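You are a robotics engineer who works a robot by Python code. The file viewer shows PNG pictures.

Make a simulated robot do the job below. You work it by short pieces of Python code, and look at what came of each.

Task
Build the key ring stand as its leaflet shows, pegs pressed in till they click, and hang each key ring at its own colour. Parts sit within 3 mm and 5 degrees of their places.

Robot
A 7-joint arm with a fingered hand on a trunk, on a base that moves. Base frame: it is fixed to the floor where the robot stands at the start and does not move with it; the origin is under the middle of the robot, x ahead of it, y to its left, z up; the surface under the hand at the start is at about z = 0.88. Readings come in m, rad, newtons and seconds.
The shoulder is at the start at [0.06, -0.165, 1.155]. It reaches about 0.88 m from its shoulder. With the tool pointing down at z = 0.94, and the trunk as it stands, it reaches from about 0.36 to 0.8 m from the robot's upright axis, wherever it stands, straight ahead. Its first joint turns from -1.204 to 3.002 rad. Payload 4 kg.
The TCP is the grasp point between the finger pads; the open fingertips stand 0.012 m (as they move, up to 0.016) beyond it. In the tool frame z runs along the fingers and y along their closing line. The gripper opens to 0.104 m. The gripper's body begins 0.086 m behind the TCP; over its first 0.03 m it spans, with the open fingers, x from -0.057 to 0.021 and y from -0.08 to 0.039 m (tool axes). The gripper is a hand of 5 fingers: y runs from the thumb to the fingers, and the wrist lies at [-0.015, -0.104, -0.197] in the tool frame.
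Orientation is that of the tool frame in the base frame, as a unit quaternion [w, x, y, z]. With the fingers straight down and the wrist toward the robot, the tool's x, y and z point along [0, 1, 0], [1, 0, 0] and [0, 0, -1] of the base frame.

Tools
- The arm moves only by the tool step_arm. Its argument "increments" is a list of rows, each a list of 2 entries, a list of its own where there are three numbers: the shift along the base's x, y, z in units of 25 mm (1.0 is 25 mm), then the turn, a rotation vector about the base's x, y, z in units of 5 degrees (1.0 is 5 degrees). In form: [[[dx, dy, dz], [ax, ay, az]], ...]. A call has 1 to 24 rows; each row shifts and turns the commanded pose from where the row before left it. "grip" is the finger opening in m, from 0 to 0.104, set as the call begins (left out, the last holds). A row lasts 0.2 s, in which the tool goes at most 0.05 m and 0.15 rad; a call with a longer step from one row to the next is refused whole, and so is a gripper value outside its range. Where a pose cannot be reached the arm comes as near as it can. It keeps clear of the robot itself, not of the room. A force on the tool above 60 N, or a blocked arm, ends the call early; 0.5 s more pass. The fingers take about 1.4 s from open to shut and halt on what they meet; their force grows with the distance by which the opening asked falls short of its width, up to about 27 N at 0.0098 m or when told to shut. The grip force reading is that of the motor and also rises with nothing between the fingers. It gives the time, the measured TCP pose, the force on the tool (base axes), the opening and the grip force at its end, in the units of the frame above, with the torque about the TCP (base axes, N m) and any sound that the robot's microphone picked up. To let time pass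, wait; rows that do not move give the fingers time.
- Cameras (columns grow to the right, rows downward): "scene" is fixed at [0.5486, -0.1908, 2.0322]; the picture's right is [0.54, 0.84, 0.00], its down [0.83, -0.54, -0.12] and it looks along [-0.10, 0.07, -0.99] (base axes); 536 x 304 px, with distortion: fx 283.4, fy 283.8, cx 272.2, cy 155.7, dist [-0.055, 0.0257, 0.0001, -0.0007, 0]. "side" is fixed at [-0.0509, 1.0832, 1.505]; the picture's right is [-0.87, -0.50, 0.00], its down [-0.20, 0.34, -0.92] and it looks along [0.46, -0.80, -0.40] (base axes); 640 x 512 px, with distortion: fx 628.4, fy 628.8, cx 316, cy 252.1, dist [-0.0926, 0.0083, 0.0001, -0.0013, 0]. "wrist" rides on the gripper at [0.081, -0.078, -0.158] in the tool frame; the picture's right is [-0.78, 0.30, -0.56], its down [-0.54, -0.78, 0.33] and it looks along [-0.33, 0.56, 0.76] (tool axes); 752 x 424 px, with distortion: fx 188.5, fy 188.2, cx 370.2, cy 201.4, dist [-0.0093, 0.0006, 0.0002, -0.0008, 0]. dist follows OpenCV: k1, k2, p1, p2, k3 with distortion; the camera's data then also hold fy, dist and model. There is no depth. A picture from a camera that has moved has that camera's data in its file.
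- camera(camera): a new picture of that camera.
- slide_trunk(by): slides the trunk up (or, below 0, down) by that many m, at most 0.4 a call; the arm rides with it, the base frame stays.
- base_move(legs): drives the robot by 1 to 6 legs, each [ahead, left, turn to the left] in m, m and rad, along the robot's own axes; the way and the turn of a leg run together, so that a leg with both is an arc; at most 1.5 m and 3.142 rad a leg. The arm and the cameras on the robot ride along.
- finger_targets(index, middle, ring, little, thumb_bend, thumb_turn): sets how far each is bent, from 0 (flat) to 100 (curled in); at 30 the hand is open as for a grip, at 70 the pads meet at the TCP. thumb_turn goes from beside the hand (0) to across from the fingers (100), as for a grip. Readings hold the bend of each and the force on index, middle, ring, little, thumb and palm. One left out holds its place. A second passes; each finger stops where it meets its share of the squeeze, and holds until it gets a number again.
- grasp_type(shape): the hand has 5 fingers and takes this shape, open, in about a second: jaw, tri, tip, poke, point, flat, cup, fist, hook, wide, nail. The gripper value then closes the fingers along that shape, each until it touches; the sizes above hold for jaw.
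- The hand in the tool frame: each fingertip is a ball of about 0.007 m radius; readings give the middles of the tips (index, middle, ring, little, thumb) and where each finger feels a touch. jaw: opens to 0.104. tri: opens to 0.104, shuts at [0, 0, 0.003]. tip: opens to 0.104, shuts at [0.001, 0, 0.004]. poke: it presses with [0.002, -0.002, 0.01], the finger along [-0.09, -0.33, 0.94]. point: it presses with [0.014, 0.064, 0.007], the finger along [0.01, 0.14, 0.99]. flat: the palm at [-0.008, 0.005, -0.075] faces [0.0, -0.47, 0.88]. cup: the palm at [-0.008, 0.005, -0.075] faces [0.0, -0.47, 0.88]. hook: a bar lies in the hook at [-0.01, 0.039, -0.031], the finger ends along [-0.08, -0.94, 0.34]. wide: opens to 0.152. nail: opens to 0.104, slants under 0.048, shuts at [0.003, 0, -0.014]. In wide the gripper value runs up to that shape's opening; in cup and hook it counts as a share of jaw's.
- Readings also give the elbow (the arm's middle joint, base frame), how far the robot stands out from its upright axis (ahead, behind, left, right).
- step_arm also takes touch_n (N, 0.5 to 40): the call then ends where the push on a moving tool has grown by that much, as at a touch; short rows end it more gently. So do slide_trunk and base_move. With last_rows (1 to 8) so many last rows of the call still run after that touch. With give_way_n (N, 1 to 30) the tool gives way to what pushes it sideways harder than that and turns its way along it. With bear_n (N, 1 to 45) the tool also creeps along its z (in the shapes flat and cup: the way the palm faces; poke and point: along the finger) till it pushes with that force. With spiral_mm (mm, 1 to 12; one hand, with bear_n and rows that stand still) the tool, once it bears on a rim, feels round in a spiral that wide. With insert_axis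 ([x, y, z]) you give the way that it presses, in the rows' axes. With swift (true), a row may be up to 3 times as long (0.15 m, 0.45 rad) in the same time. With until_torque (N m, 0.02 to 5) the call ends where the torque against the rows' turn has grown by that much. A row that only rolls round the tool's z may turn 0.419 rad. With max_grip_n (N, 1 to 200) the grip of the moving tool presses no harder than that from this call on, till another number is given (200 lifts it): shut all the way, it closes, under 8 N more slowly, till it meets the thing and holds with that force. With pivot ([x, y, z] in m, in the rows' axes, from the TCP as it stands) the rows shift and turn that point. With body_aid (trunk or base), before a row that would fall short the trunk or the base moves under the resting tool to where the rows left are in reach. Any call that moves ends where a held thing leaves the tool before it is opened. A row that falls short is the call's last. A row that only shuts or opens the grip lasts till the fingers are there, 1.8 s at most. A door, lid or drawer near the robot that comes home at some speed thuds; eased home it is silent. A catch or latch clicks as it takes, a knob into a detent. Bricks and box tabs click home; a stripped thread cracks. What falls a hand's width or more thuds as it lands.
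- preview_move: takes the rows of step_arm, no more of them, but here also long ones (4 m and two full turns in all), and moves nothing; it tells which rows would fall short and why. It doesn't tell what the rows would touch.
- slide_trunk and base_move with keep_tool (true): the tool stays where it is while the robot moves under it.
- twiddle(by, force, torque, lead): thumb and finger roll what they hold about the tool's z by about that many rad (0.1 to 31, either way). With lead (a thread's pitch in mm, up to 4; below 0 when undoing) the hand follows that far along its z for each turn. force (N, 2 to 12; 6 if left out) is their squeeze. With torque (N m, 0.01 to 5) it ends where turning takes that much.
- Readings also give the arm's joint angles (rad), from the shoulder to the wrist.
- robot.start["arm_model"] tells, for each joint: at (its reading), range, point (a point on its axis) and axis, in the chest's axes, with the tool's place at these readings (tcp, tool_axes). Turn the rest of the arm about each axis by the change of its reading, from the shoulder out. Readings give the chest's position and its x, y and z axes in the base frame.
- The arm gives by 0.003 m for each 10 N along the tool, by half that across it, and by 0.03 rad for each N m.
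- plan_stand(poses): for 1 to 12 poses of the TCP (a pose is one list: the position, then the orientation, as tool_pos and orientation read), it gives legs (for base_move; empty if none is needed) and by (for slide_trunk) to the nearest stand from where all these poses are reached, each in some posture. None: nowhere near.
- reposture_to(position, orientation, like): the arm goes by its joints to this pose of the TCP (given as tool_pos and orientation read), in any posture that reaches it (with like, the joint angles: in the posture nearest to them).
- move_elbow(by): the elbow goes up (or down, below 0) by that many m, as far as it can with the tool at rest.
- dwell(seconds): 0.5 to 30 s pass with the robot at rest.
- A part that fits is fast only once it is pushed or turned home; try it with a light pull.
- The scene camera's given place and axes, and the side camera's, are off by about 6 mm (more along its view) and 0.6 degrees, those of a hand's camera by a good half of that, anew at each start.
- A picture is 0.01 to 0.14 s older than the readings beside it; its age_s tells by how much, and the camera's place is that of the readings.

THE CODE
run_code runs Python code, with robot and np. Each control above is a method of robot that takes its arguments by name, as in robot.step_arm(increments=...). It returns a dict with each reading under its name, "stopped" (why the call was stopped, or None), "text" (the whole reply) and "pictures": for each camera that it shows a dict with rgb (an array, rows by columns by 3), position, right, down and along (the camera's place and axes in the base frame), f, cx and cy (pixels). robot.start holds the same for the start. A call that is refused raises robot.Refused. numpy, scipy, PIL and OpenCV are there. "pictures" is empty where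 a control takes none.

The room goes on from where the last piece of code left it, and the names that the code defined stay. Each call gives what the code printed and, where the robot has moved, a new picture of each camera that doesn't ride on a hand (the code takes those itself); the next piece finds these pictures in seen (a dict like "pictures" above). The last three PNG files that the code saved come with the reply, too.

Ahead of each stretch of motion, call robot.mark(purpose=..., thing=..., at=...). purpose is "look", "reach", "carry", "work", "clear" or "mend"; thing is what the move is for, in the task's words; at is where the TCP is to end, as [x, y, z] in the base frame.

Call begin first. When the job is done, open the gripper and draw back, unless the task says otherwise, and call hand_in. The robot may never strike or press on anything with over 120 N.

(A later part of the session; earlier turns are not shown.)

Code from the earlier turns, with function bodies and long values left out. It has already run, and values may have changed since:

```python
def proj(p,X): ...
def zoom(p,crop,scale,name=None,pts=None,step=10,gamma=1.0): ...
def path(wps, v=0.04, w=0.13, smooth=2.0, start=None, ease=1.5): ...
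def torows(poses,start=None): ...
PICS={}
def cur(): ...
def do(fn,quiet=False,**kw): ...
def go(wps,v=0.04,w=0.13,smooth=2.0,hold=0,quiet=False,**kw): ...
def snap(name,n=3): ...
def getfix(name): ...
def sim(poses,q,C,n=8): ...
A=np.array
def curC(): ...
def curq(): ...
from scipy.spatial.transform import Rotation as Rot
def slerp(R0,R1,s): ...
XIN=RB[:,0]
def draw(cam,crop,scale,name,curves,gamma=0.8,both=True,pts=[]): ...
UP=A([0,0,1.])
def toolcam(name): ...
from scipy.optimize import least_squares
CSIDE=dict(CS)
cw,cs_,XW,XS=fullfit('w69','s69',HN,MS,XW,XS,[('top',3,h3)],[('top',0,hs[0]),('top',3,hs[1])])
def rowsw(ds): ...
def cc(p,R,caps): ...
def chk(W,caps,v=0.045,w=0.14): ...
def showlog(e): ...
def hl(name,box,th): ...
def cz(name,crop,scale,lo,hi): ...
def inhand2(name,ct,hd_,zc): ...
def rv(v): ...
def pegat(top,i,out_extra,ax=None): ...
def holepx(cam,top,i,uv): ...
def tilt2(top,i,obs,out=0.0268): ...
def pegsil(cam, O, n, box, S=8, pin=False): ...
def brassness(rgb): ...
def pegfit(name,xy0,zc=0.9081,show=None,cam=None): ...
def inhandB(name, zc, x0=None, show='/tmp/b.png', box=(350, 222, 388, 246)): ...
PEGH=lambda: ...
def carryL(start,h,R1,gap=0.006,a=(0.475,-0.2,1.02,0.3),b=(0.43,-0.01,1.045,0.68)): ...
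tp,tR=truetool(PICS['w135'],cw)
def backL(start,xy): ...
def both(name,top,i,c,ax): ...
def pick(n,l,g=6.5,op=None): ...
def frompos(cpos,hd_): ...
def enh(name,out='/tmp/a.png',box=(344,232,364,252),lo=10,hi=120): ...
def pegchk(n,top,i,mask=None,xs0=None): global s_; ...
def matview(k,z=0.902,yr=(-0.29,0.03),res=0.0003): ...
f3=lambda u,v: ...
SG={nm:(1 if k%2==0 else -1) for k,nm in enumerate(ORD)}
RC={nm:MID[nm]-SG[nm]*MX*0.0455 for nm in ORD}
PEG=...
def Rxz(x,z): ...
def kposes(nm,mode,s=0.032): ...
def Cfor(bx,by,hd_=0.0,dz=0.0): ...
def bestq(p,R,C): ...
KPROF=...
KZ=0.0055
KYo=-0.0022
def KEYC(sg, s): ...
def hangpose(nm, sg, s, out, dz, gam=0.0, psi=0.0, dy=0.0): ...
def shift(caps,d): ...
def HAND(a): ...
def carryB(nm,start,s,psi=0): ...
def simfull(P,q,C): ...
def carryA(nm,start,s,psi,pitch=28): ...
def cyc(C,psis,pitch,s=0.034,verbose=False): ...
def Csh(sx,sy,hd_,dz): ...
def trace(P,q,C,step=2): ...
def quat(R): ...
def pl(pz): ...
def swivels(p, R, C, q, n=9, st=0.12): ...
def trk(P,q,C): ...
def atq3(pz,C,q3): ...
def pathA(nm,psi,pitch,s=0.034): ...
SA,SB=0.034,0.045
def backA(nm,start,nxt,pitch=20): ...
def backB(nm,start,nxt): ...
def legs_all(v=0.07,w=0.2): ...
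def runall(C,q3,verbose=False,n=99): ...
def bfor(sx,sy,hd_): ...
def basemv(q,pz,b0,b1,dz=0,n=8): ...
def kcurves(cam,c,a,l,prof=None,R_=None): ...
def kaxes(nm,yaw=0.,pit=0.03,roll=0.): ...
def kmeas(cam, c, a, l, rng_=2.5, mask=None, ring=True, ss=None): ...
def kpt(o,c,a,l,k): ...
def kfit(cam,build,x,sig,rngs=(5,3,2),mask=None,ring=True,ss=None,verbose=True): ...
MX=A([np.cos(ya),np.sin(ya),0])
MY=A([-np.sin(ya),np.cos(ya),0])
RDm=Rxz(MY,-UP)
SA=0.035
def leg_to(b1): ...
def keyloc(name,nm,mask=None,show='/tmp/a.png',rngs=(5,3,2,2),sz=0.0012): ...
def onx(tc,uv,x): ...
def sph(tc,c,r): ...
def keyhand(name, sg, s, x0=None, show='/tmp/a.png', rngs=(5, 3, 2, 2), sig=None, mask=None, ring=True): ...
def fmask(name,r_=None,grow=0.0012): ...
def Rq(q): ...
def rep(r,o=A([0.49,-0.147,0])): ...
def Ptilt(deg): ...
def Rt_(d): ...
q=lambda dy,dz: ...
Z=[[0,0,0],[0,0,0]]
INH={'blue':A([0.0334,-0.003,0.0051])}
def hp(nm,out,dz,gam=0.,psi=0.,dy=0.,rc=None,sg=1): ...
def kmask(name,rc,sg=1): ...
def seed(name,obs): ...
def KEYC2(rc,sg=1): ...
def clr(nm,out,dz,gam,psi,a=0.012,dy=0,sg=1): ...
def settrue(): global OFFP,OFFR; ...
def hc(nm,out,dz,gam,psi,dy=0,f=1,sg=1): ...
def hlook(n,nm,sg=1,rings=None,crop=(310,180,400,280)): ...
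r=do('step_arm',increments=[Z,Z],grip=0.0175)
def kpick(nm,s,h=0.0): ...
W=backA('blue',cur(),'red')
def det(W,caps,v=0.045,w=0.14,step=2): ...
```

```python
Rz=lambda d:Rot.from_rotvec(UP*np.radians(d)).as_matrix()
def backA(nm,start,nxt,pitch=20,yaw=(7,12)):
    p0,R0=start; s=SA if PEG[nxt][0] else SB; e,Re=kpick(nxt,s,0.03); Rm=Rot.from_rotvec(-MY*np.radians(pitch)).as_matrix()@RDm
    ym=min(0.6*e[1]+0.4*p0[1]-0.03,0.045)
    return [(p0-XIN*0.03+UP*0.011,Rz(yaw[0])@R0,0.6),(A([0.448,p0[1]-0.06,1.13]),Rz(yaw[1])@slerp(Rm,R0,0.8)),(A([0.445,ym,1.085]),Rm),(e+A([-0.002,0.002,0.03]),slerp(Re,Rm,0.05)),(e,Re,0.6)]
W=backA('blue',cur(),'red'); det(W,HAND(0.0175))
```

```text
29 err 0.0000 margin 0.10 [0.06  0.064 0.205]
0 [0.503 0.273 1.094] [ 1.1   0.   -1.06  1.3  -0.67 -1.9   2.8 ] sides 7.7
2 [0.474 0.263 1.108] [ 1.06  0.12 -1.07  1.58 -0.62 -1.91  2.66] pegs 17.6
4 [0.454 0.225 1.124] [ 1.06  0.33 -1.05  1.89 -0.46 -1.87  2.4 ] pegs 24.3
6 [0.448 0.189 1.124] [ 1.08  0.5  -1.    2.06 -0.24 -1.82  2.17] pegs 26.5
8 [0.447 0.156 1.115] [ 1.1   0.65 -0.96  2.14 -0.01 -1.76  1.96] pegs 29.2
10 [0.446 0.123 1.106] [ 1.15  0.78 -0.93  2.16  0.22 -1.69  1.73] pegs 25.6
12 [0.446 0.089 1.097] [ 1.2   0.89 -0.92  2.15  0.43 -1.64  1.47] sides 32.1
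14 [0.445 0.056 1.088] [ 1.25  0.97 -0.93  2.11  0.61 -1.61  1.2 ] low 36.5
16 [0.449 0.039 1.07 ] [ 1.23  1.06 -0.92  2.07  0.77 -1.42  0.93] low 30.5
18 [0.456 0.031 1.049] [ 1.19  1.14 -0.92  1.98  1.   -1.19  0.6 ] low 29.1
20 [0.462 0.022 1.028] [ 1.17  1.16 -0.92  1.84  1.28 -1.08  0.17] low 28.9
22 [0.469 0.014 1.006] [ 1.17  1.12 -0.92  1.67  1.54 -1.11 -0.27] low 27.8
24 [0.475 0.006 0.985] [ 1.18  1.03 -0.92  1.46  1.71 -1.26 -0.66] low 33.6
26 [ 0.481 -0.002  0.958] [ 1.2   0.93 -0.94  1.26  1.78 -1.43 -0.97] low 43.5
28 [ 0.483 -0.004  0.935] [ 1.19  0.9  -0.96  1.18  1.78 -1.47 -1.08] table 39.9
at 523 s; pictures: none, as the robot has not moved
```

```python
def go2(W,split,kw1,kw2,mark2=None,v=0.045,w=0.14):
    ps=path(W,v,w); rows=torows(ps)
    r=do('step_arm',increments=rows[:split],**kw1)
    if r['stopped'] or 'short' in r['text']: return r
    if mark2: robot.mark(**mark2)
    r=do('step_arm',increments=rows[split:],**kw2); return r
r=go2(W,7,{},dict(grip=0.0145),dict(purpose='reach',thing='red key ring',at=[float(x) for x in kpick('red',SA)[0]])); rep(r)
p=snap('w212',6); c,a,l,g=keyloc('w212','red',mask=fmask('w212'))
s_=dict(CSIDE); s_['rgb']=getfix('s')['rgb']; zoom(s_,(215,170,345,310),6,'/tmp/b.png',gamma=0.7)
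```

```text
t 525.0 | stopped None | tool_pos [0.4504, 0.1892, 1.1212] | ft_force [-0.4, 0.2, -0.4] | moment [0.02, 0.0, -0.02] | width 0.0183 | grip_force 0.1 | finger forces [0.0, 0.0, 0.1, 0.0, 0.1, 0.0] | joint angles [0.976, 0.428, -0.89, 2.056, -0.344, -1.787, 2.056] | elbow [0.2277, -0.098, 0.9881]
t 530.5 | stopped None | tool_pos [0.4844, -0.0021, 0.9325] | ft_force [0.2, -0.1, 0.8] | moment [-0.03, -0.01, 0.0] | width 0.0154 | grip_force 0.0 | finger forces [0.1, 0.0, 0.1, 0.1, 0.0, 0.1] | joint angles [1.101, 0.85, -0.791, 1.203, 1.674, -1.524, -1.051] | elbow [0.2129, -0.2273, 1.0632]
   t 530.5 tilt -1.3 TCP (145.0,932.5) w 0.0154 F [0.2, -0.1, 0.8] [0.1, 0.0, 0.1, 0.1, 0.0, 0.1]
     tips (159.0,928.3) (158.7,929.1) (129.9,929.8) tool [[14.0, 3.9], [13.8, 3.1], [-15.0, 3.0]] touch []
n body 17 ring 24, med res 0.19 px
w212 red ring [ 0.449  -0.0091  0.8984] x [  0.7  -1.6  -0.6   5.5  35.6 -21.3] grip point in tool [-0.6 -4.2 33.3] axis [-0.999  0.013 -0.039]
at 531 s; pictures: scene, side, a.png, b.png
```

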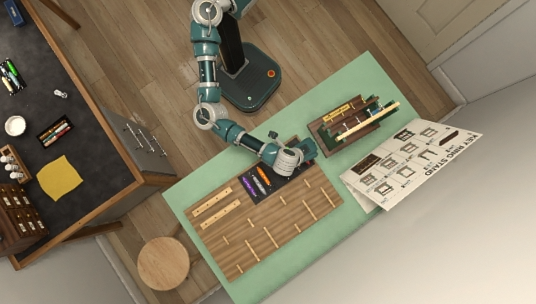

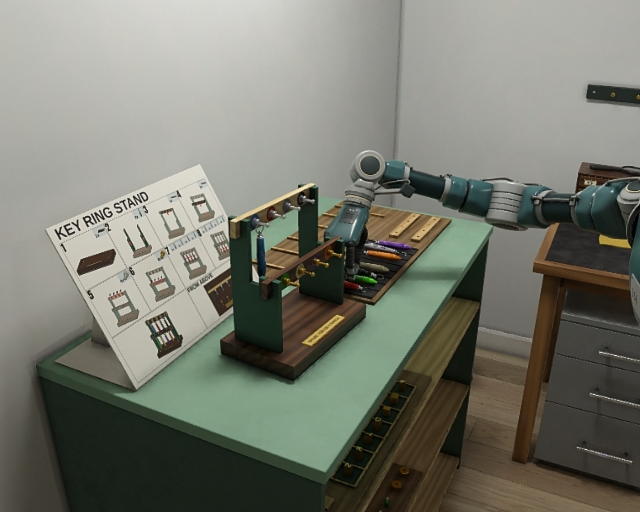

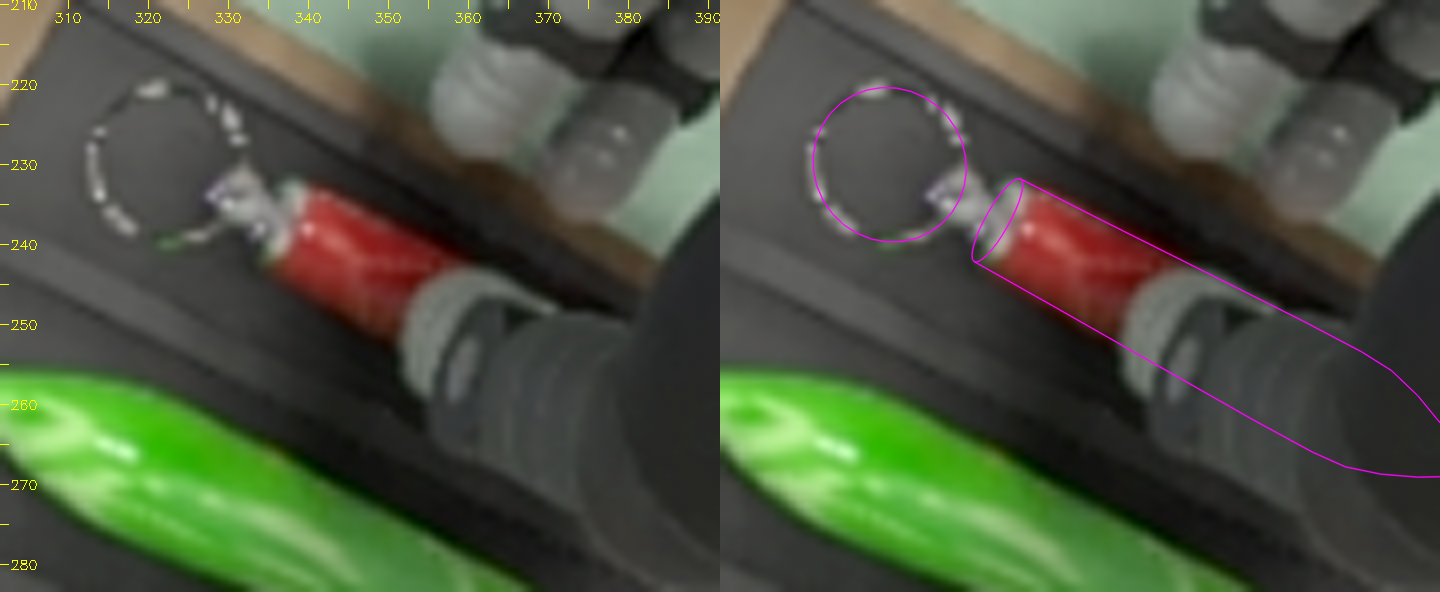

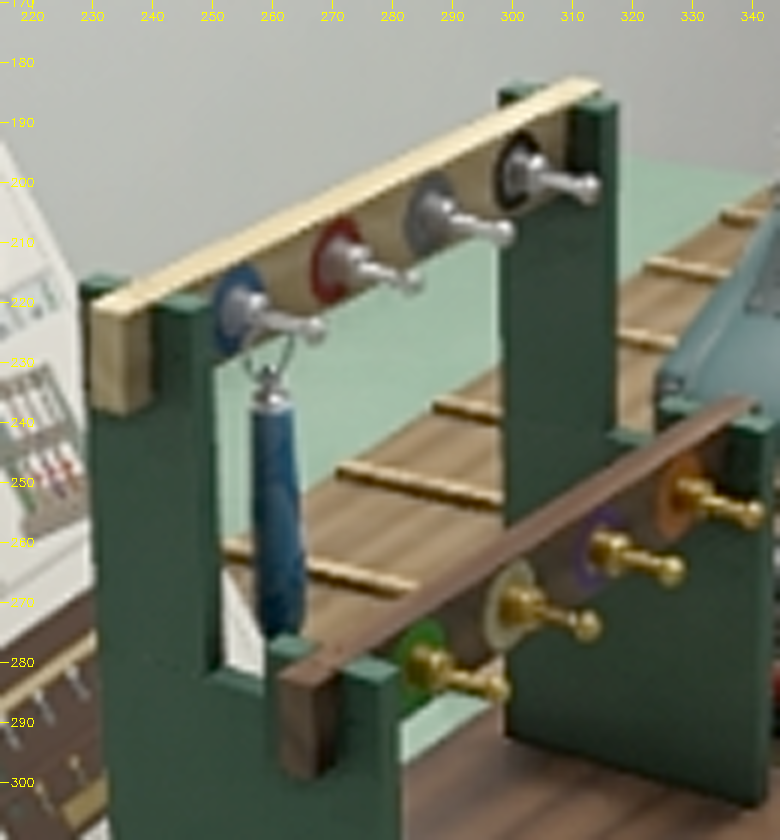

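```python
def dive(g,gx=-0.0005,side=-5.8,deep=-2.8,yaw=0.):
    p0,R0=cur(); base=p0+R0@(A(g)-A([gx,-0.0023,0.0075])); R1=Rz(yaw)@R0
    H=(p0-base)[2]*1000
    seq=[(0,0.55*H),(0,5.5),(0.17*side,2.2),(0.6*side,1.2),(0.96*side,0.4),(side,-0.9),(side,0.5*(deep-0.9)),(side,deep)]
    P=[(base+MY*a/1000+UP*b/1000,R1) for a,b in seq]
    P[0]=(P[0][0]+0.4*((p0-base)-UP*H/1000),slerp(R0,R1,0.6))
    return torows(P)
rows=dive(g); print(np.round(A(rows)[:,0]*25,1).tolist())
r=do('step_arm',increments=rows); rep(r)
p=snap('w213',5); c,a,l,g2=keyloc('w213','red',mask=fmask('w213'))
```

```text
[[0.1, -1.5, -11.6], [0.1, -1.0, -8.7], [0.0, -1.0, -3.3], [0.1, -2.5, -1.0], [0.1, -2.1, -0.8], [0.0, -0.2, -1.3], [0.0, 0.0, -1.0], [0.0, 0.0, -1.0]]
t 532.6 | stopped None | tool_pos [0.4864, -0.0101, 0.9037] | ft_force [-1.3, -0.8, 1.7] | moment [-0.05, 0.0, 0.02] | width 0.0155 | grip_force 0.1 | finger forces [0.1, 0.2, 0.1, 0.1, 1.7, 0.0] | joint angles [1.065, 0.862, -0.819, 1.18, 1.689, -1.475, -1.103] | elbow [0.2106, -0.2336, 1.0556]
    touch : [None, None, None, None, [0.0, -0.0144, 0.0099]]
   t 532.6 tilt -1.3 TCP (136.9,903.7) w 0.0155 F [-1.3, -0.8, 1.7] [0.1, 0.2, 0.1, 0.1, 1.7, 0.0]
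     tips (150.9,899.5) (150.6,900.3) (121.9,901.0) tool [[14.0, 3.9], [13.8, 3.1], [-15.0, 3.0]] touch [(4, '(122.3,894.1)')]
n body 9 ring 2, med res 0.11 px
w213 red ring [ 0.4539 -0.0085  0.8991] x [ 5.6 -1.   0.1  3.7 35.3  3.2] grip point in tool [-4.9  3.2  4.8] axis [-0.999  0.01  -0.039]
at 533 s; pictures: scene, side, a.png
```

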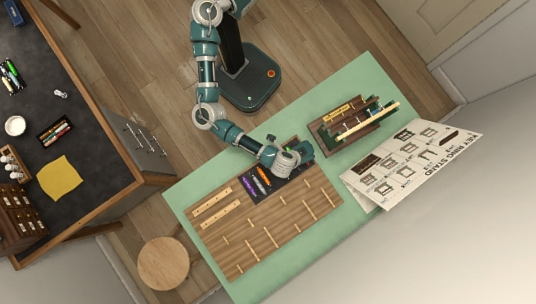

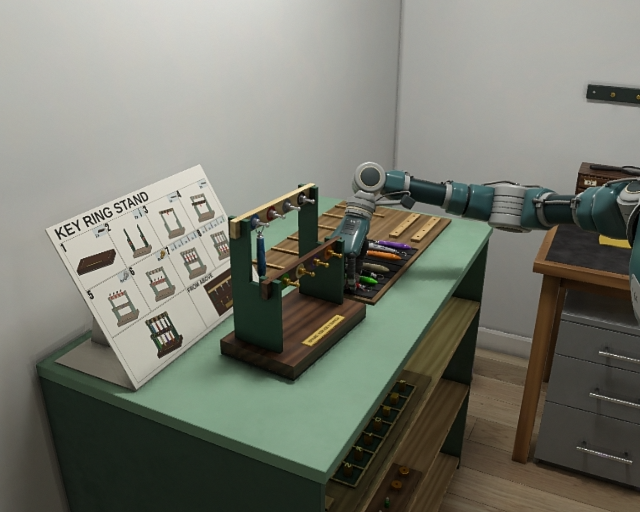

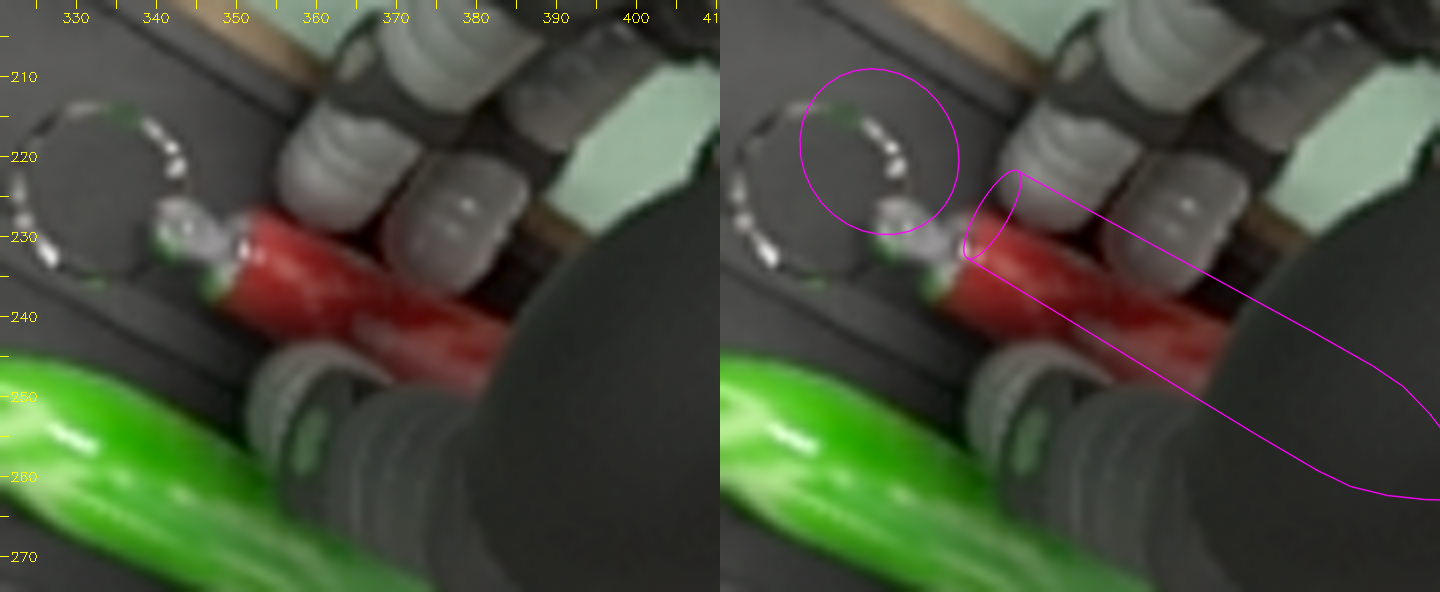

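```python
r=do('step_arm',increments=[Z],grip=0.0,max_grip_n=7.5); rep(r)
robot.mark(purpose='carry',thing='red key ring',at=[float(x) for x in hp('red',0.0155,-0.007,-4,8,rc=INH['blue'])[0]])
r=do('step_arm',increments=rowsw([[0,0,2],[0,0.3,3.5],[0,0.7,4.5]])); rep(r)
p=snap('w214',6)
x,b=keyhand('w214',1,SA,x0=[0,-0.0024,0.0056,0,0.02,-0.1],mask=fmask('w214'),sig=[0.003,0.002,0.0015,0.03,0.04,0.3],rngs=(4,3,2,2))
```

```text
t 533.5 | stopped None | tool_pos [0.4862, -0.0101, 0.904] | ft_force [0.1, -1.7, 2.8] | moment [-0.05, -0.01, -0.02] | width 0.0094 | grip_force 7.6 | finger forces [1.3, 1.8, 0.0, 0.0, 4.7, 0.0] | joint angles [1.066, 0.862, -0.819, 1.182, 1.689, -1.475, -1.101] | elbow [0.2106, -0.2336, 1.0556]
    mean force : [0.07, -0.58, 2.57]
    touch : [[0.0079, 0.0056, 0.0047], [-0.0091, 0.0058, 0.0042], None, None, [-0.0002, -0.0104, 0.0076]]
   t 533.5 tilt -1.4 TCP (137.0,904.0) w 0.0094 F [0.1, -1.7, 2.8] [1.3, 1.8, 0.0, 0.0, 4.7, 0.0]
     tips (147.7,899.2) (149.0,900.1) (122.8,901.3) tool [[10.8, 4.6], [12.2, 3.6], [-14.1, 3.0]] touch [(0, '(142.5,899.2)'), (1, '(142.6,899.6)'), (4, '(126.4,896.7)')]
t 534.6 | stopped None | tool_pos [0.4863, -0.0102, 0.9119] | ft_force [-0.6, 0.5, -0.2] | moment [0.05, 0.01, 0.01] | width 0.0099 | grip_force 7.6 | finger forces [3.2, 3.5, 0.0, 0.1, 6.0, 0.0] | joint angles [1.079, 0.864, -0.813, 1.187, 1.689, -1.489, -1.089] | elbow [0.2111, -0.2324, 1.0552]
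    touch : [[0.008, 0.0059, 0.0037], [-0.0092, 0.0051, 0.0039], None, None, [-0.0003, -0.0082, 0.0048]]
   t 534.6 tilt -1.3 TCP (136.8,911.9) w 0.0099 F [-0.6, 0.5, -0.2] [3.2, 3.5, 0.0, 0.1, 6.0, 0.0]
     tips (147.6,907.1) (147.5,907.8) (124.0,908.7) tool [[10.8, 4.6], [10.8, 3.9], [-12.8, 3.5]] touch [(0, '(142.7,908.1)'), (1, '(141.8,907.9)'), (4, '(128.5,907.3)')]
n body 3 ring 22, med res 0.13 px
w214 grip pt mm [-1.2 -2.7  6. ] yaw,pitch,roll deg [ 0.2 -2.6 -6. ] ring [33.8 -2.5  7.6]
at 535 s; pictures: scene, side, a.png
```

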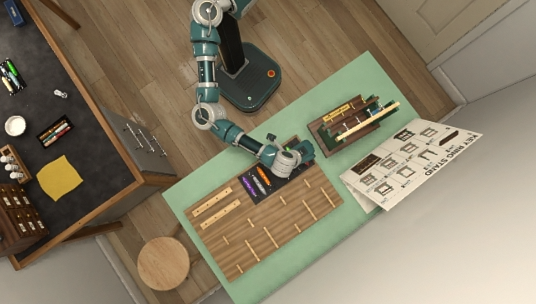

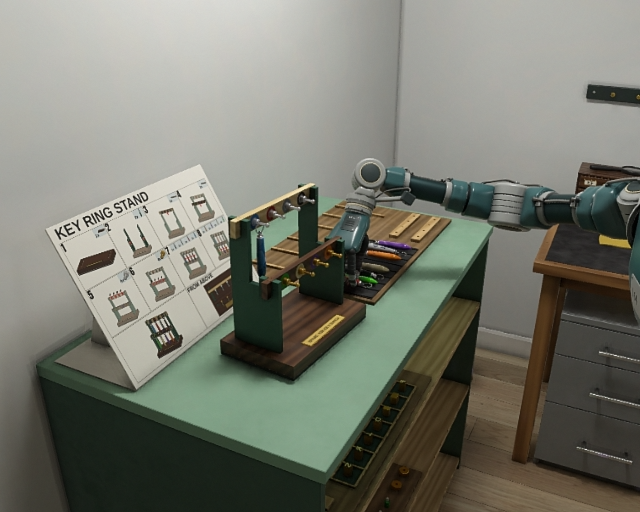

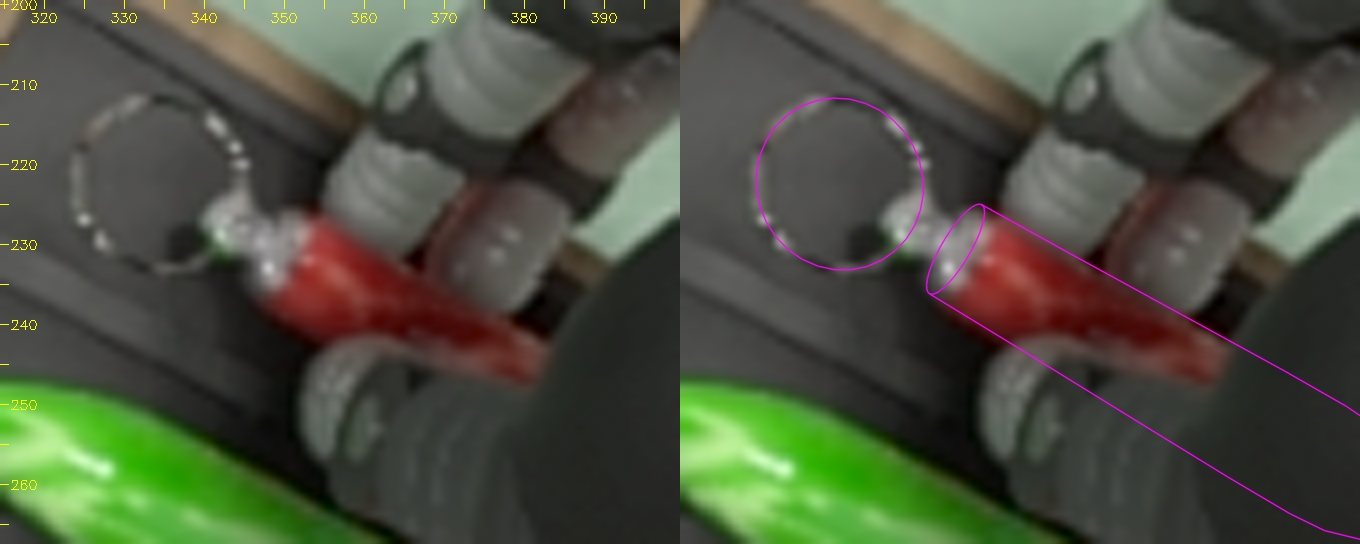

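```python
INH['red']=A([0.0342,-0.0027,0.0058])
OFF_TOP=A([0.0004,0.0018,0.0012])
def carryA(nm,start,psi,pitch=20):
    p0,R0=start; e,Re=hp(nm,0.052,0.034,7,psi); e=e+OFF_TOP; Rm=Rot.from_rotvec(-MY*np.radians(pitch)).as_matrix()@RDm
    ym=min(0.6*p0[1]+0.4*e[1]-0.03,0.03)
    return [(p0+A([-0.002,0.001,0.04]),slerp(R0,Rm,0.03),0.7),(A([0.44,ym,1.085]),Rm),(A([0.44,e[1]-0.05,e[2]+0.012]),Rz(5)@slerp(Rm,Re,0.8)),(e,Re,0.6)]
W=carryA('red',cur(),8); det(W,HAND(0.012)+KEYC2(INH['red']))
for a_ in [(0.048,0.022,7),(0.043,0.004,6),(0.038,-0.001,4),(0.026,-0.001,0),(0.015,-0.0065,-4)]: clr('red',*a_,8)
```

```text
31 err 0.0001 margin 0.12 [0.054 0.09  0.19 ]
0 [ 0.483 -0.011  0.925] [ 1.1   0.87 -0.81  1.18  1.69 -1.51 -1.08] table 28.2
2 [ 0.479 -0.008  0.964] [ 1.11  0.93 -0.78  1.31  1.68 -1.45 -0.89] low 50.0
4 [ 0.472 -0.001  0.987] [ 1.05  1.03 -0.75  1.54  1.6  -1.27 -0.55] low 43.6
6 [0.464 0.006 1.01 ] [ 1.03  1.11 -0.75  1.74  1.42 -1.15 -0.15] low 39.4
8 [0.457 0.013 1.032] [ 1.04  1.14 -0.75  1.9   1.16 -1.15  0.28] low 40.8
10 [0.45  0.02  1.055] [ 1.07  1.11 -0.76  2.03  0.9  -1.3   0.67] low 30.3
12 [0.443 0.028 1.077] [ 1.13  1.02 -0.78  2.11  0.69 -1.55  0.97] low 31.8
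14 [0.44  0.048 1.092] [ 1.11  0.95 -0.78  2.17  0.52 -1.64  1.22] low 40.8
16 [0.44  0.074 1.102] [ 1.05  0.88 -0.78  2.22  0.31 -1.65  1.48] sides 41.7
18 [0.44  0.101 1.113] [ 1.    0.78 -0.81  2.24  0.06 -1.69  1.71] sides 36.5
20 [0.44  0.128 1.123] [ 0.96  0.65 -0.86  2.21 -0.21 -1.74  1.92] sides 24.3
22 [0.44  0.154 1.134] [ 0.94  0.5  -0.92  2.12 -0.47 -1.79  2.12] pegs 33.4
24 [0.443 0.179 1.141] [ 0.94  0.36 -0.96  1.99 -0.69 -1.83  2.32] low 32.1
26 [0.455 0.199 1.138] [ 0.95  0.25 -0.98  1.82 -0.81 -1.86  2.48] low 22.1
28 [0.469 0.218 1.133] [ 0.97  0.13 -0.98  1.62 -0.91 -1.88  2.65] pegs 15.3
30 [0.476 0.227 1.131] [ 0.98  0.07 -0.98  1.51 -0.94 -1.89  2.74] pegs 8.8
out 48 dz 22 gam 7 hand {'sides': 63.5, 'top': 35.0, 'low': 31.3, 'pegs': 8.1, 'base': 136.0} key {'sides': 69.4, 'top': 35.9, 'low': 10.7, 'pegs': 7.2, 'base': 138.5}
out 43 dz 4 gam 6 hand {'sides': 50.3, 'top': 32.6, 'low': 21.1, 'pegs': 10.0, 'base': 119.3} key {'sides': 67.1, 'top': 34.2, 'low': 6.9, 'pegs': 6.0, 'base': 120.3}
out 38 dz -1 gam 4 hand {'sides': 47.1, 'top': 29.7, 'low': 16.8, 'pegs': 6.9, 'base': 117.3} key {'sides': 67.2, 'top': 30.6, 'low': 7.9, 'pegs': 6.5, 'base': 115.0}
out 26 dz -1 gam 0 hand {'sides': 46.5, 'top': 20.1, 'low': 14.0, 'pegs': 10.7, 'base': 123.6} key {'sides': 66.2, 'top': 19.6, 'low': 14.5, 'pegs': 3.4, 'base': 114.7}
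out 15 dz -6 gam -4 hand {'sides': 43.8, 'top': 15.6, 'low': 7.8, 'pegs': 8.2, 'base': 125.0} key {'sides': 64.9, 'top': 10.7, 'low': 20.0, 'pegs': -1.2, 'base': 109.5}
at 535 s; pictures: none, as the robot has not moved
```

```python
W=carryA('red',cur(),10)
r=go(W,v=0.045,w=0.14); rep(r)
XW=A([-0.0012,-0.003,0.0003,0.001,0.003,-0.003])
rel=hlook(215,'red',crop=(310,140,410,290))
x,b=keyhand('w215',1,SA,x0=[-0.001,-0.0024,0.0056,0,0.0,-0.1],mask=fmask('w215'),sig=[0.003,0.002,0.0015,0.03,0.04,0.3],rngs=(3,3,2,2),ring='any',show='/tmp/b.png')
```

```text
t 538.3 | stopped None | tool_pos [0.4433, 0.0622, 1.0935] | ft_force [0.7, 0.0, -0.6] | moment [0.0, 0.02, 0.02] | width 0.009 | grip_force 6.9 | finger forces [2.6, 4.0, 0.1, 0.0, 5.9, 0.0] | joint angles [1.082, 0.916, -0.778, 2.194, 0.424, -1.641, 1.349] | elbow [0.2025, -0.244, 1.0632]
    touch : [[0.0074, 0.0047, 0.0031], [-0.0087, 0.0057, 0.005], None, None, [-0.0013, -0.0079, 0.0042]]
t 541.7 | stopped None | tool_pos [0.478, 0.2304, 1.1273] | ft_force [0.0, 0.2, -0.5] | moment [0.01, 0.02, 0.01] | width 0.0101 | grip_force 7.5 | finger forces [2.7, 4.1, 0.1, 0.0, 6.2, 0.0] | joint angles [0.899, 0.031, -0.873, 1.539, -1.035, -1.785, 2.686] | elbow [0.1933, 0.0285, 0.9542]
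    touch : [[0.0098, 0.0048, 0.0049], [-0.0096, 0.0058, 0.004], None, None, [-0.0006, -0.0082, 0.0051]]
   err mm [ 1.5  3.4 -3.1] deg [-0.12  0.27  0.02]
   t 541.7 tilt 0.0 TCP (377.6,1127.3) w 0.0101 F [0.0, 0.2, -0.5] [2.7, 4.1, 0.1, 0.0, 6.2, 0.0]
     tips (367.9,1137.0) (366.5,1119.0) (390.7,1128.1) tool [[10.0, 3.3], [11.5, 2.6], [-12.8, 3.5]] touch [(0, '(373.2,1137.6)'), (1, '(372.4,1118.2)'), (4, '(386.3,1127.3)')]
pt res [[0.09, 0.26]]
{('w', 'L'): (184, 0.26), ('w', 'R'): (44, 0.14), ('w', 'top'): (122, 0.15), ('w', 'low'): (90, 0.18), ('w', 'base'): (41, 0.14), ('s', 'L'): (145, 0.22), ('s', 'R'): (44, 0.23), ('s', 'top'): (75, 0.24), ('s', 'low'): (62, 0.23), ('s', 'base'): (56, 0.19)}
cam [-0.7 -1.6  0.6 -3.   1.3 -7.7] tilts [-1.1 -0.6  1.3  0.5] top [  2.4   0.1  -1.1   2.3 -59.2  13.3] low [  0.2  -0.7  -0.1   0.7 -32.8   3.3]
tip rel [-53.2   2.3  33.5]
ring: out 53.2 dy 2.3 dz 33.5
n body 3 ring 27, med res 0.17 px
w215 grip pt mm [-1.8 -2.8  6.8] yaw,pitch,roll deg [-0.7 -3.5 -4.2] ring [33.2 -3.1  9. ]
at 542 s; pictures: scene, side, c.png, a.png, b.png
```

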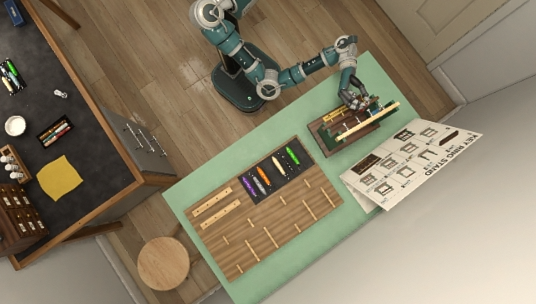

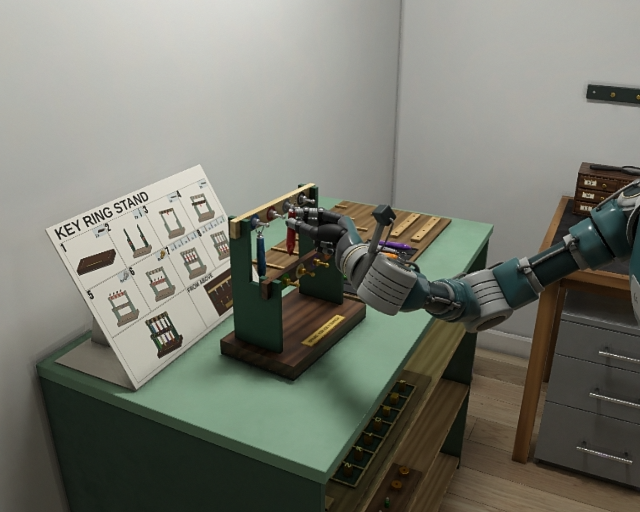

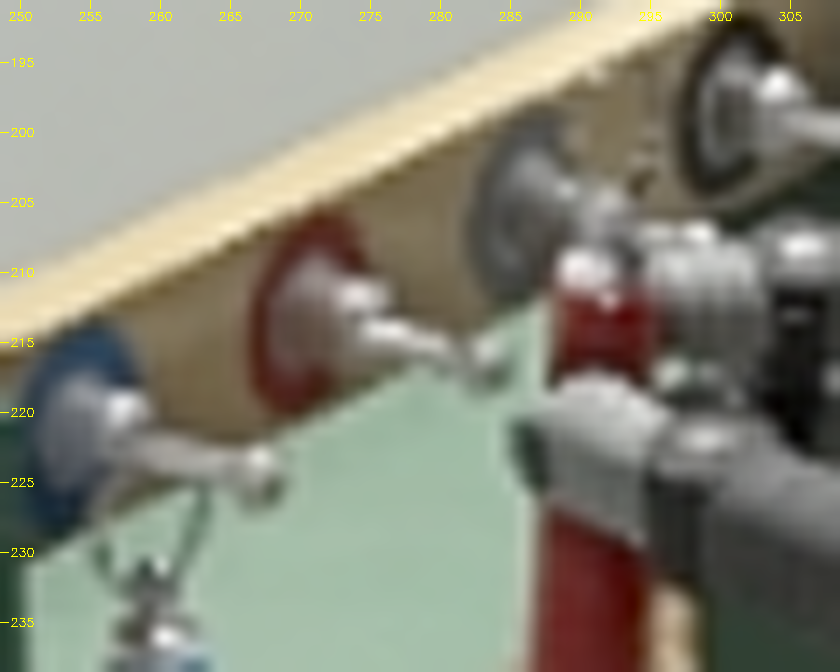

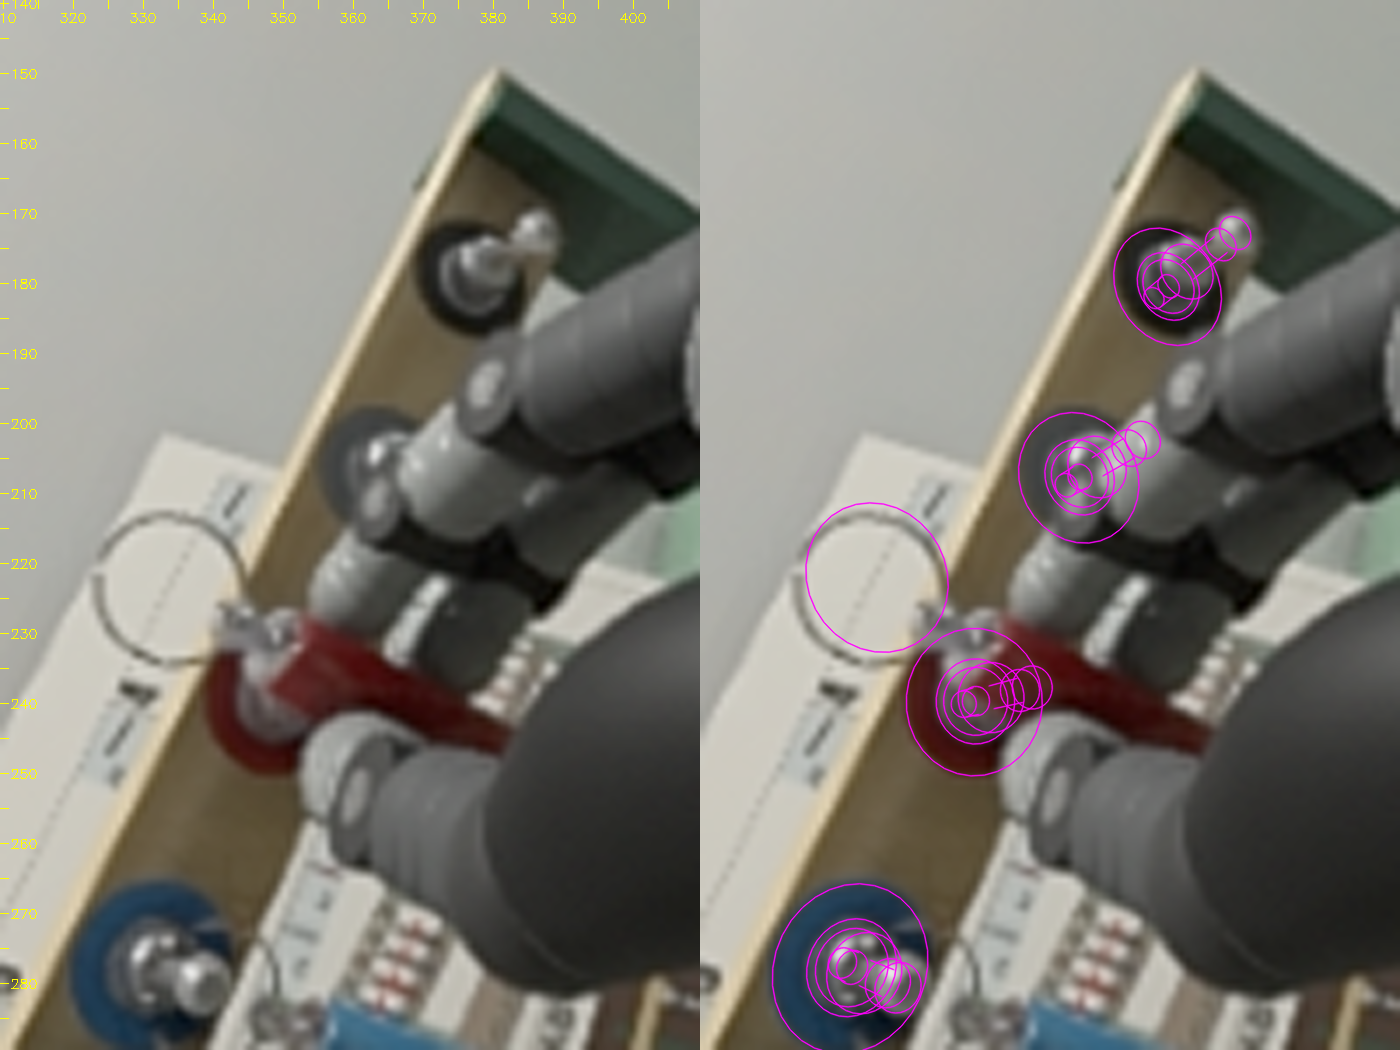

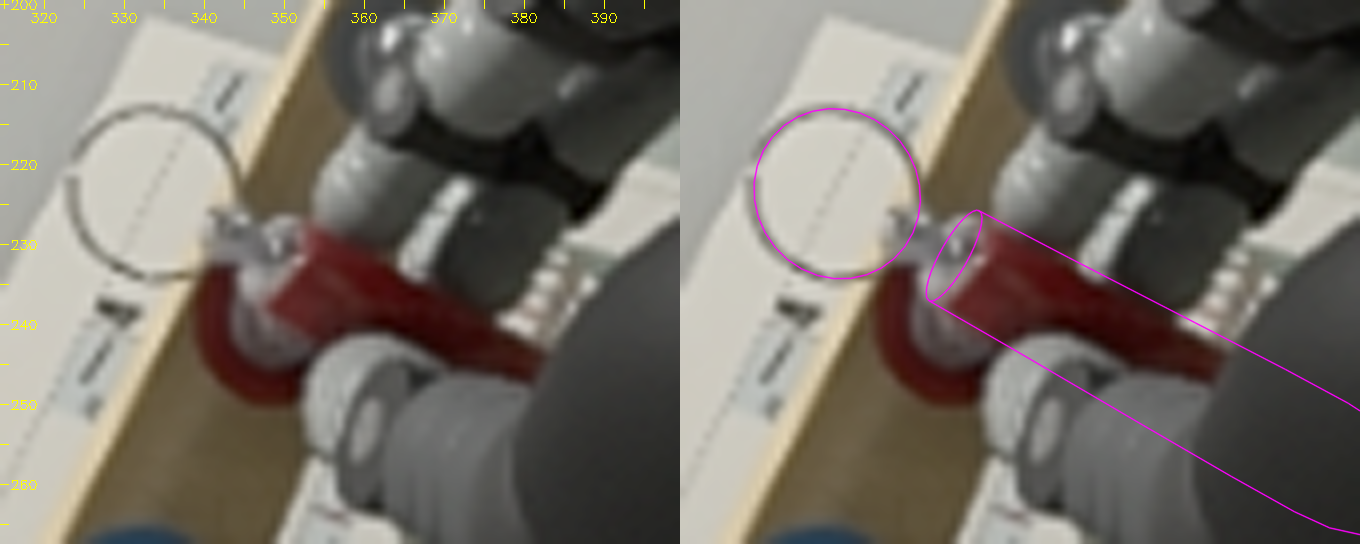

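```python
def sidecam_tool(img=None):
    d=dict(cs_)
    for k in('right','down','along'): d[k]=tR.T@A(cs_[k])
    d['position']=tR.T@(A(cs_['position'])-tp)
    if img is not None: d['rgb']=img
    return d
def keyboth(name,sg,s,x0,ss=np.arange(0.052,0.097,0.002),ring='any',show='/tmp/b.png',wmask=None,smask=None):
    tc=toolcam(name); sc=sidecam_tool(); wmask=fmask(name) if wmask is None else wmask
    def b(x):
        R=Rot.from_rotvec([x[5],x[4],x[3]]).as_matrix(); a=R@A([-sg,0,0.]); return A(x[:3])-a*s,a,R@A([0,1.,0])
    x=np.r_[x0,0,0]; xp=x.copy(); sig=A([0.003,0.001,0.0012,0.025,0.06,0.2,0.5,0.5])
    for rg in(3,2,2):
        o1=kmeas(tc,*b(x),rg,wmask,ring); o2=kmeas(sc,*b(x),rg,smask,False,ss)
        def f(x):
            c,a,l=b(x); out=[]
            for cam,obs,sh in((tc,o1,0),(sc,o2,x[6:])):
                if obs: out.append(((proj(cam,A([kpt(A(cam['position']),c,a,l,o[0]) for o in obs]))+sh-A([o[1] for o in obs]))*A([o[2] for o in obs])).sum(1)/0.4)
            return np.r_[np.concatenate(out),(x-xp)/sig]
        x=least_squares(f,x,loss='soft_l1',x_scale=sig).x
    c,a,l=b(x); print(len(o1),len(o2),'grip pt',np.round(x[:3]*1000,1),'ypr',np.round(np.degrees(x[3:6]),1),'shift',np.round(x[6:],2),'ring',np.round(c*1000,1),'tip',np.round((c+a*0.101)*1000,1))
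    u=np.round(proj(sc,c+a*0.045)).astype(int); draw(sc,(u[0]-22,u[1]-38,u[0]+22,u[1]+38),11,show,kcurves(sc,c,a,l),gamma=0.7)
    return x,(c,a,l)
x,b=keyboth('w215',1,SA,[-0.001,-0.0026,0.0056,0,-0.02,-0.1])
```

```text
32 46 grip pt [-1.8 -3.2  6.4] ypr [-0.7 -2.7 -2.7] shift [0.19 0.28] ring [33.2 -3.6  8.1] tip [-67.7  -2.4   3.3]
at 542 s; pictures: b.png
```

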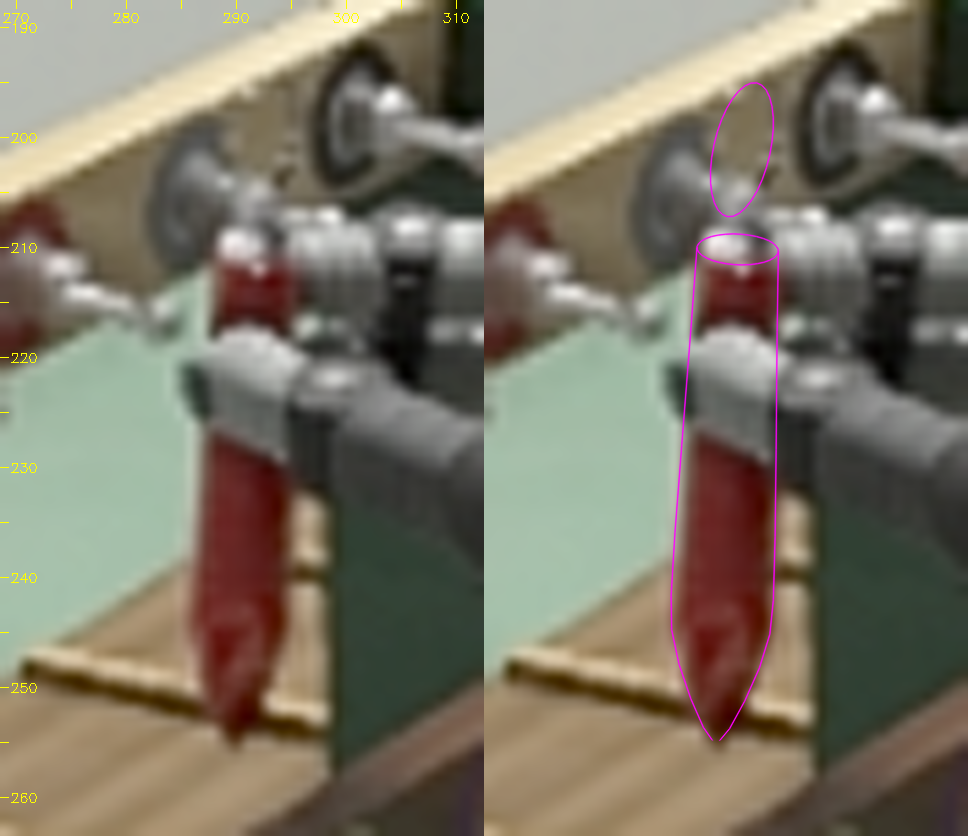

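```python
INH['red']=b[0]; INA={'red':b[1]}
def KEYC3(c,a):
    out=[(c+a*d,c+a*d,float(np.interp(d,*KPROF.T))) for d in np.r_[KPROF[:,0],np.arange(0.02,0.09,0.005)]]
    l=np.cross(a,[0,0,1.]); l/=np.linalg.norm(l)
    return out+[(c+0.0105*(np.cos(u)*a+np.sin(u)*l),)*2+(0.0007,) for u in np.radians(np.arange(0,360,20))]
def clr(nm,out,dz,gam,psi,a=0.012,dy=0,sg=1):
    pose=hp(nm,out,dz,gam,psi,dy,sg=sg); h=cc(*pose,HAND(a)); k=cc(*pose,KEYC3(INH[nm],INA[nm]))
    print('out %.0f dz %.0f gam %.0f'%(out*1000,dz*1000,gam),'hand',{k_:h[k_] for k_ in('sides','top','low','pegs','base')},'key',{k_:k[k_] for k_ in('sides','top','low','pegs','base')})
    return min(min(h.values()),k['low'],k['sides'])
SEQH=[(0.046,0.020,9),(0.042,0.005,8),(0.037,-0.001,6),(0.026,-0.001,2),(0.017,-0.0015,-2),(0.0155,-0.0068,-3)]
m=[clr('red',*a_,10) for a_ in SEQH]
settrue()
if min(m)>3.5:
    r=go([hc('red',*a_,10,f=f_) for a_,f_ in zip(SEQH,(1.3,1.2,1,0.9,0.8,0.5))],v=0.010,w=0.055,smooth=1.5); rep(r)
    rel=hlook(216,'red',crop=(300,170,390,260))
```

```text
out 46 dz 20 gam 9 hand {'sides': 61.4, 'top': 31.8, 'low': 24.5, 'pegs': 7.8, 'base': 130.2} key {'sides': 69.6, 'top': 32.9, 'low': 11.4, 'pegs': 5.7, 'base': 135.4}
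out 42 dz 5 gam 8 hand {'sides': 51.1, 'top': 30.5, 'low': 17.7, 'pegs': 9.7, 'base': 116.6} key {'sides': 67.9, 'top': 31.5, 'low': 8.9, 'pegs': 4.8, 'base': 120.2}
out 37 dz -1 gam 6 hand {'sides': 47.5, 'top': 27.8, 'low': 12.6, 'pegs': 5.5, 'base': 113.7} key {'sides': 68.1, 'top': 27.8, 'low': 10.0, 'pegs': 5.9, 'base': 114.0}
out 26 dz -1 gam 2 hand {'sides': 47.4, 'top': 19.1, 'low': 10.3, 'pegs': 7.3, 'base': 120.2} key {'sides': 66.0, 'top': 17.8, 'low': 15.6, 'pegs': 3.3, 'base': 113.8}
out 17 dz -2 gam -2 hand {'sides': 48.7, 'top': 12.9, 'low': 7.4, 'pegs': 10.1, 'base': 126.7} key {'sides': 65.0, 'top': 9.9, 'low': 19.2, 'pegs': 2.9, 'base': 113.6}
out 16 dz -7 gam -3 hand {'sides': 45.9, 'top': 15.5, 'low': 6.2, 'pegs': 6.9, 'base': 123.2} key {'sides': 64.9, 'top': 10.2, 'low': 19.4, 'pegs': -1.4, 'base': 108.5}
cmd-true [-0.3 -0.3  2.6] [ 0.28 -0.35  0.42]
t 543.7 | stopped None | tool_pos [0.508, 0.2235, 1.0899] | ft_force [0.2, -0.1, -0.6] | moment [0.02, 0.0, 0.01] | width 0.0091 | grip_force 8.3 | finger forces [2.8, 3.9, 0.0, 0.1, 6.2, 0.0] | joint angles [0.894, 0.033, -0.815, 1.478, -0.915, -1.759, 2.641] | elbow [0.1918, 0.0245, 0.9534]
    touch : [[0.009, 0.0049, 0.0048], [-0.0093, 0.0059, 0.0027], None, None, [0.0006, -0.0079, 0.0049]]
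   err mm [ 2.6  2.5 -0.7] deg [ 0.15  0.01 -0.1 ]
   t 543.7 tilt -0.3 TCP (369.9,1089.9) w 0.0091 F [0.2, -0.1, -0.6] [2.8, 3.9, 0.0, 0.1, 6.2, 0.0]
     tips (360.3,1099.1) (358.7,1081.0) (383.0,1090.2) tool [[10.0, 3.3], [11.5, 2.6], [-12.8, 3.5]] touch [(0, '(365.5,1098.7)'), (1, '(364.3,1080.5)'), (4, '(378.2,1090.3)')]
pt res [[-0.06, 0.16], [-0.02, -0.03], [0.08, 0.08]]
{('w', 'L'): (243, 0.27), ('w', 'R'): (99, 0.17), ('w', 'top'): (151, 0.1), ('w', 'low'): (113, 0.11), ('w', 'base'): (34, 0.44), ('s', 'L'): (143, 0.2), ('s', 'R'): (35, 0.33), ('s', 'top'): (87, 0.14), ('s', 'low'): (47, 0.24), ('s', 'base'): (54, 0.17)}
cam [-2.6 -2.2 -0.5  0.4 -6.1 -7.3] tilts [-0.3  0.9  1.6  3.7] top [  0.1   0.   -0.   -3.1 -65.   -3.7] low [ -0.   -0.7   0.   -1.4 -11.9  -0.7]
tip rel [-14.1  -1.3  -5.3]
ring: out 14.1 dy -1.3 dz -5.3
at 544 s; pictures: scene, side, c.png, a.png
```

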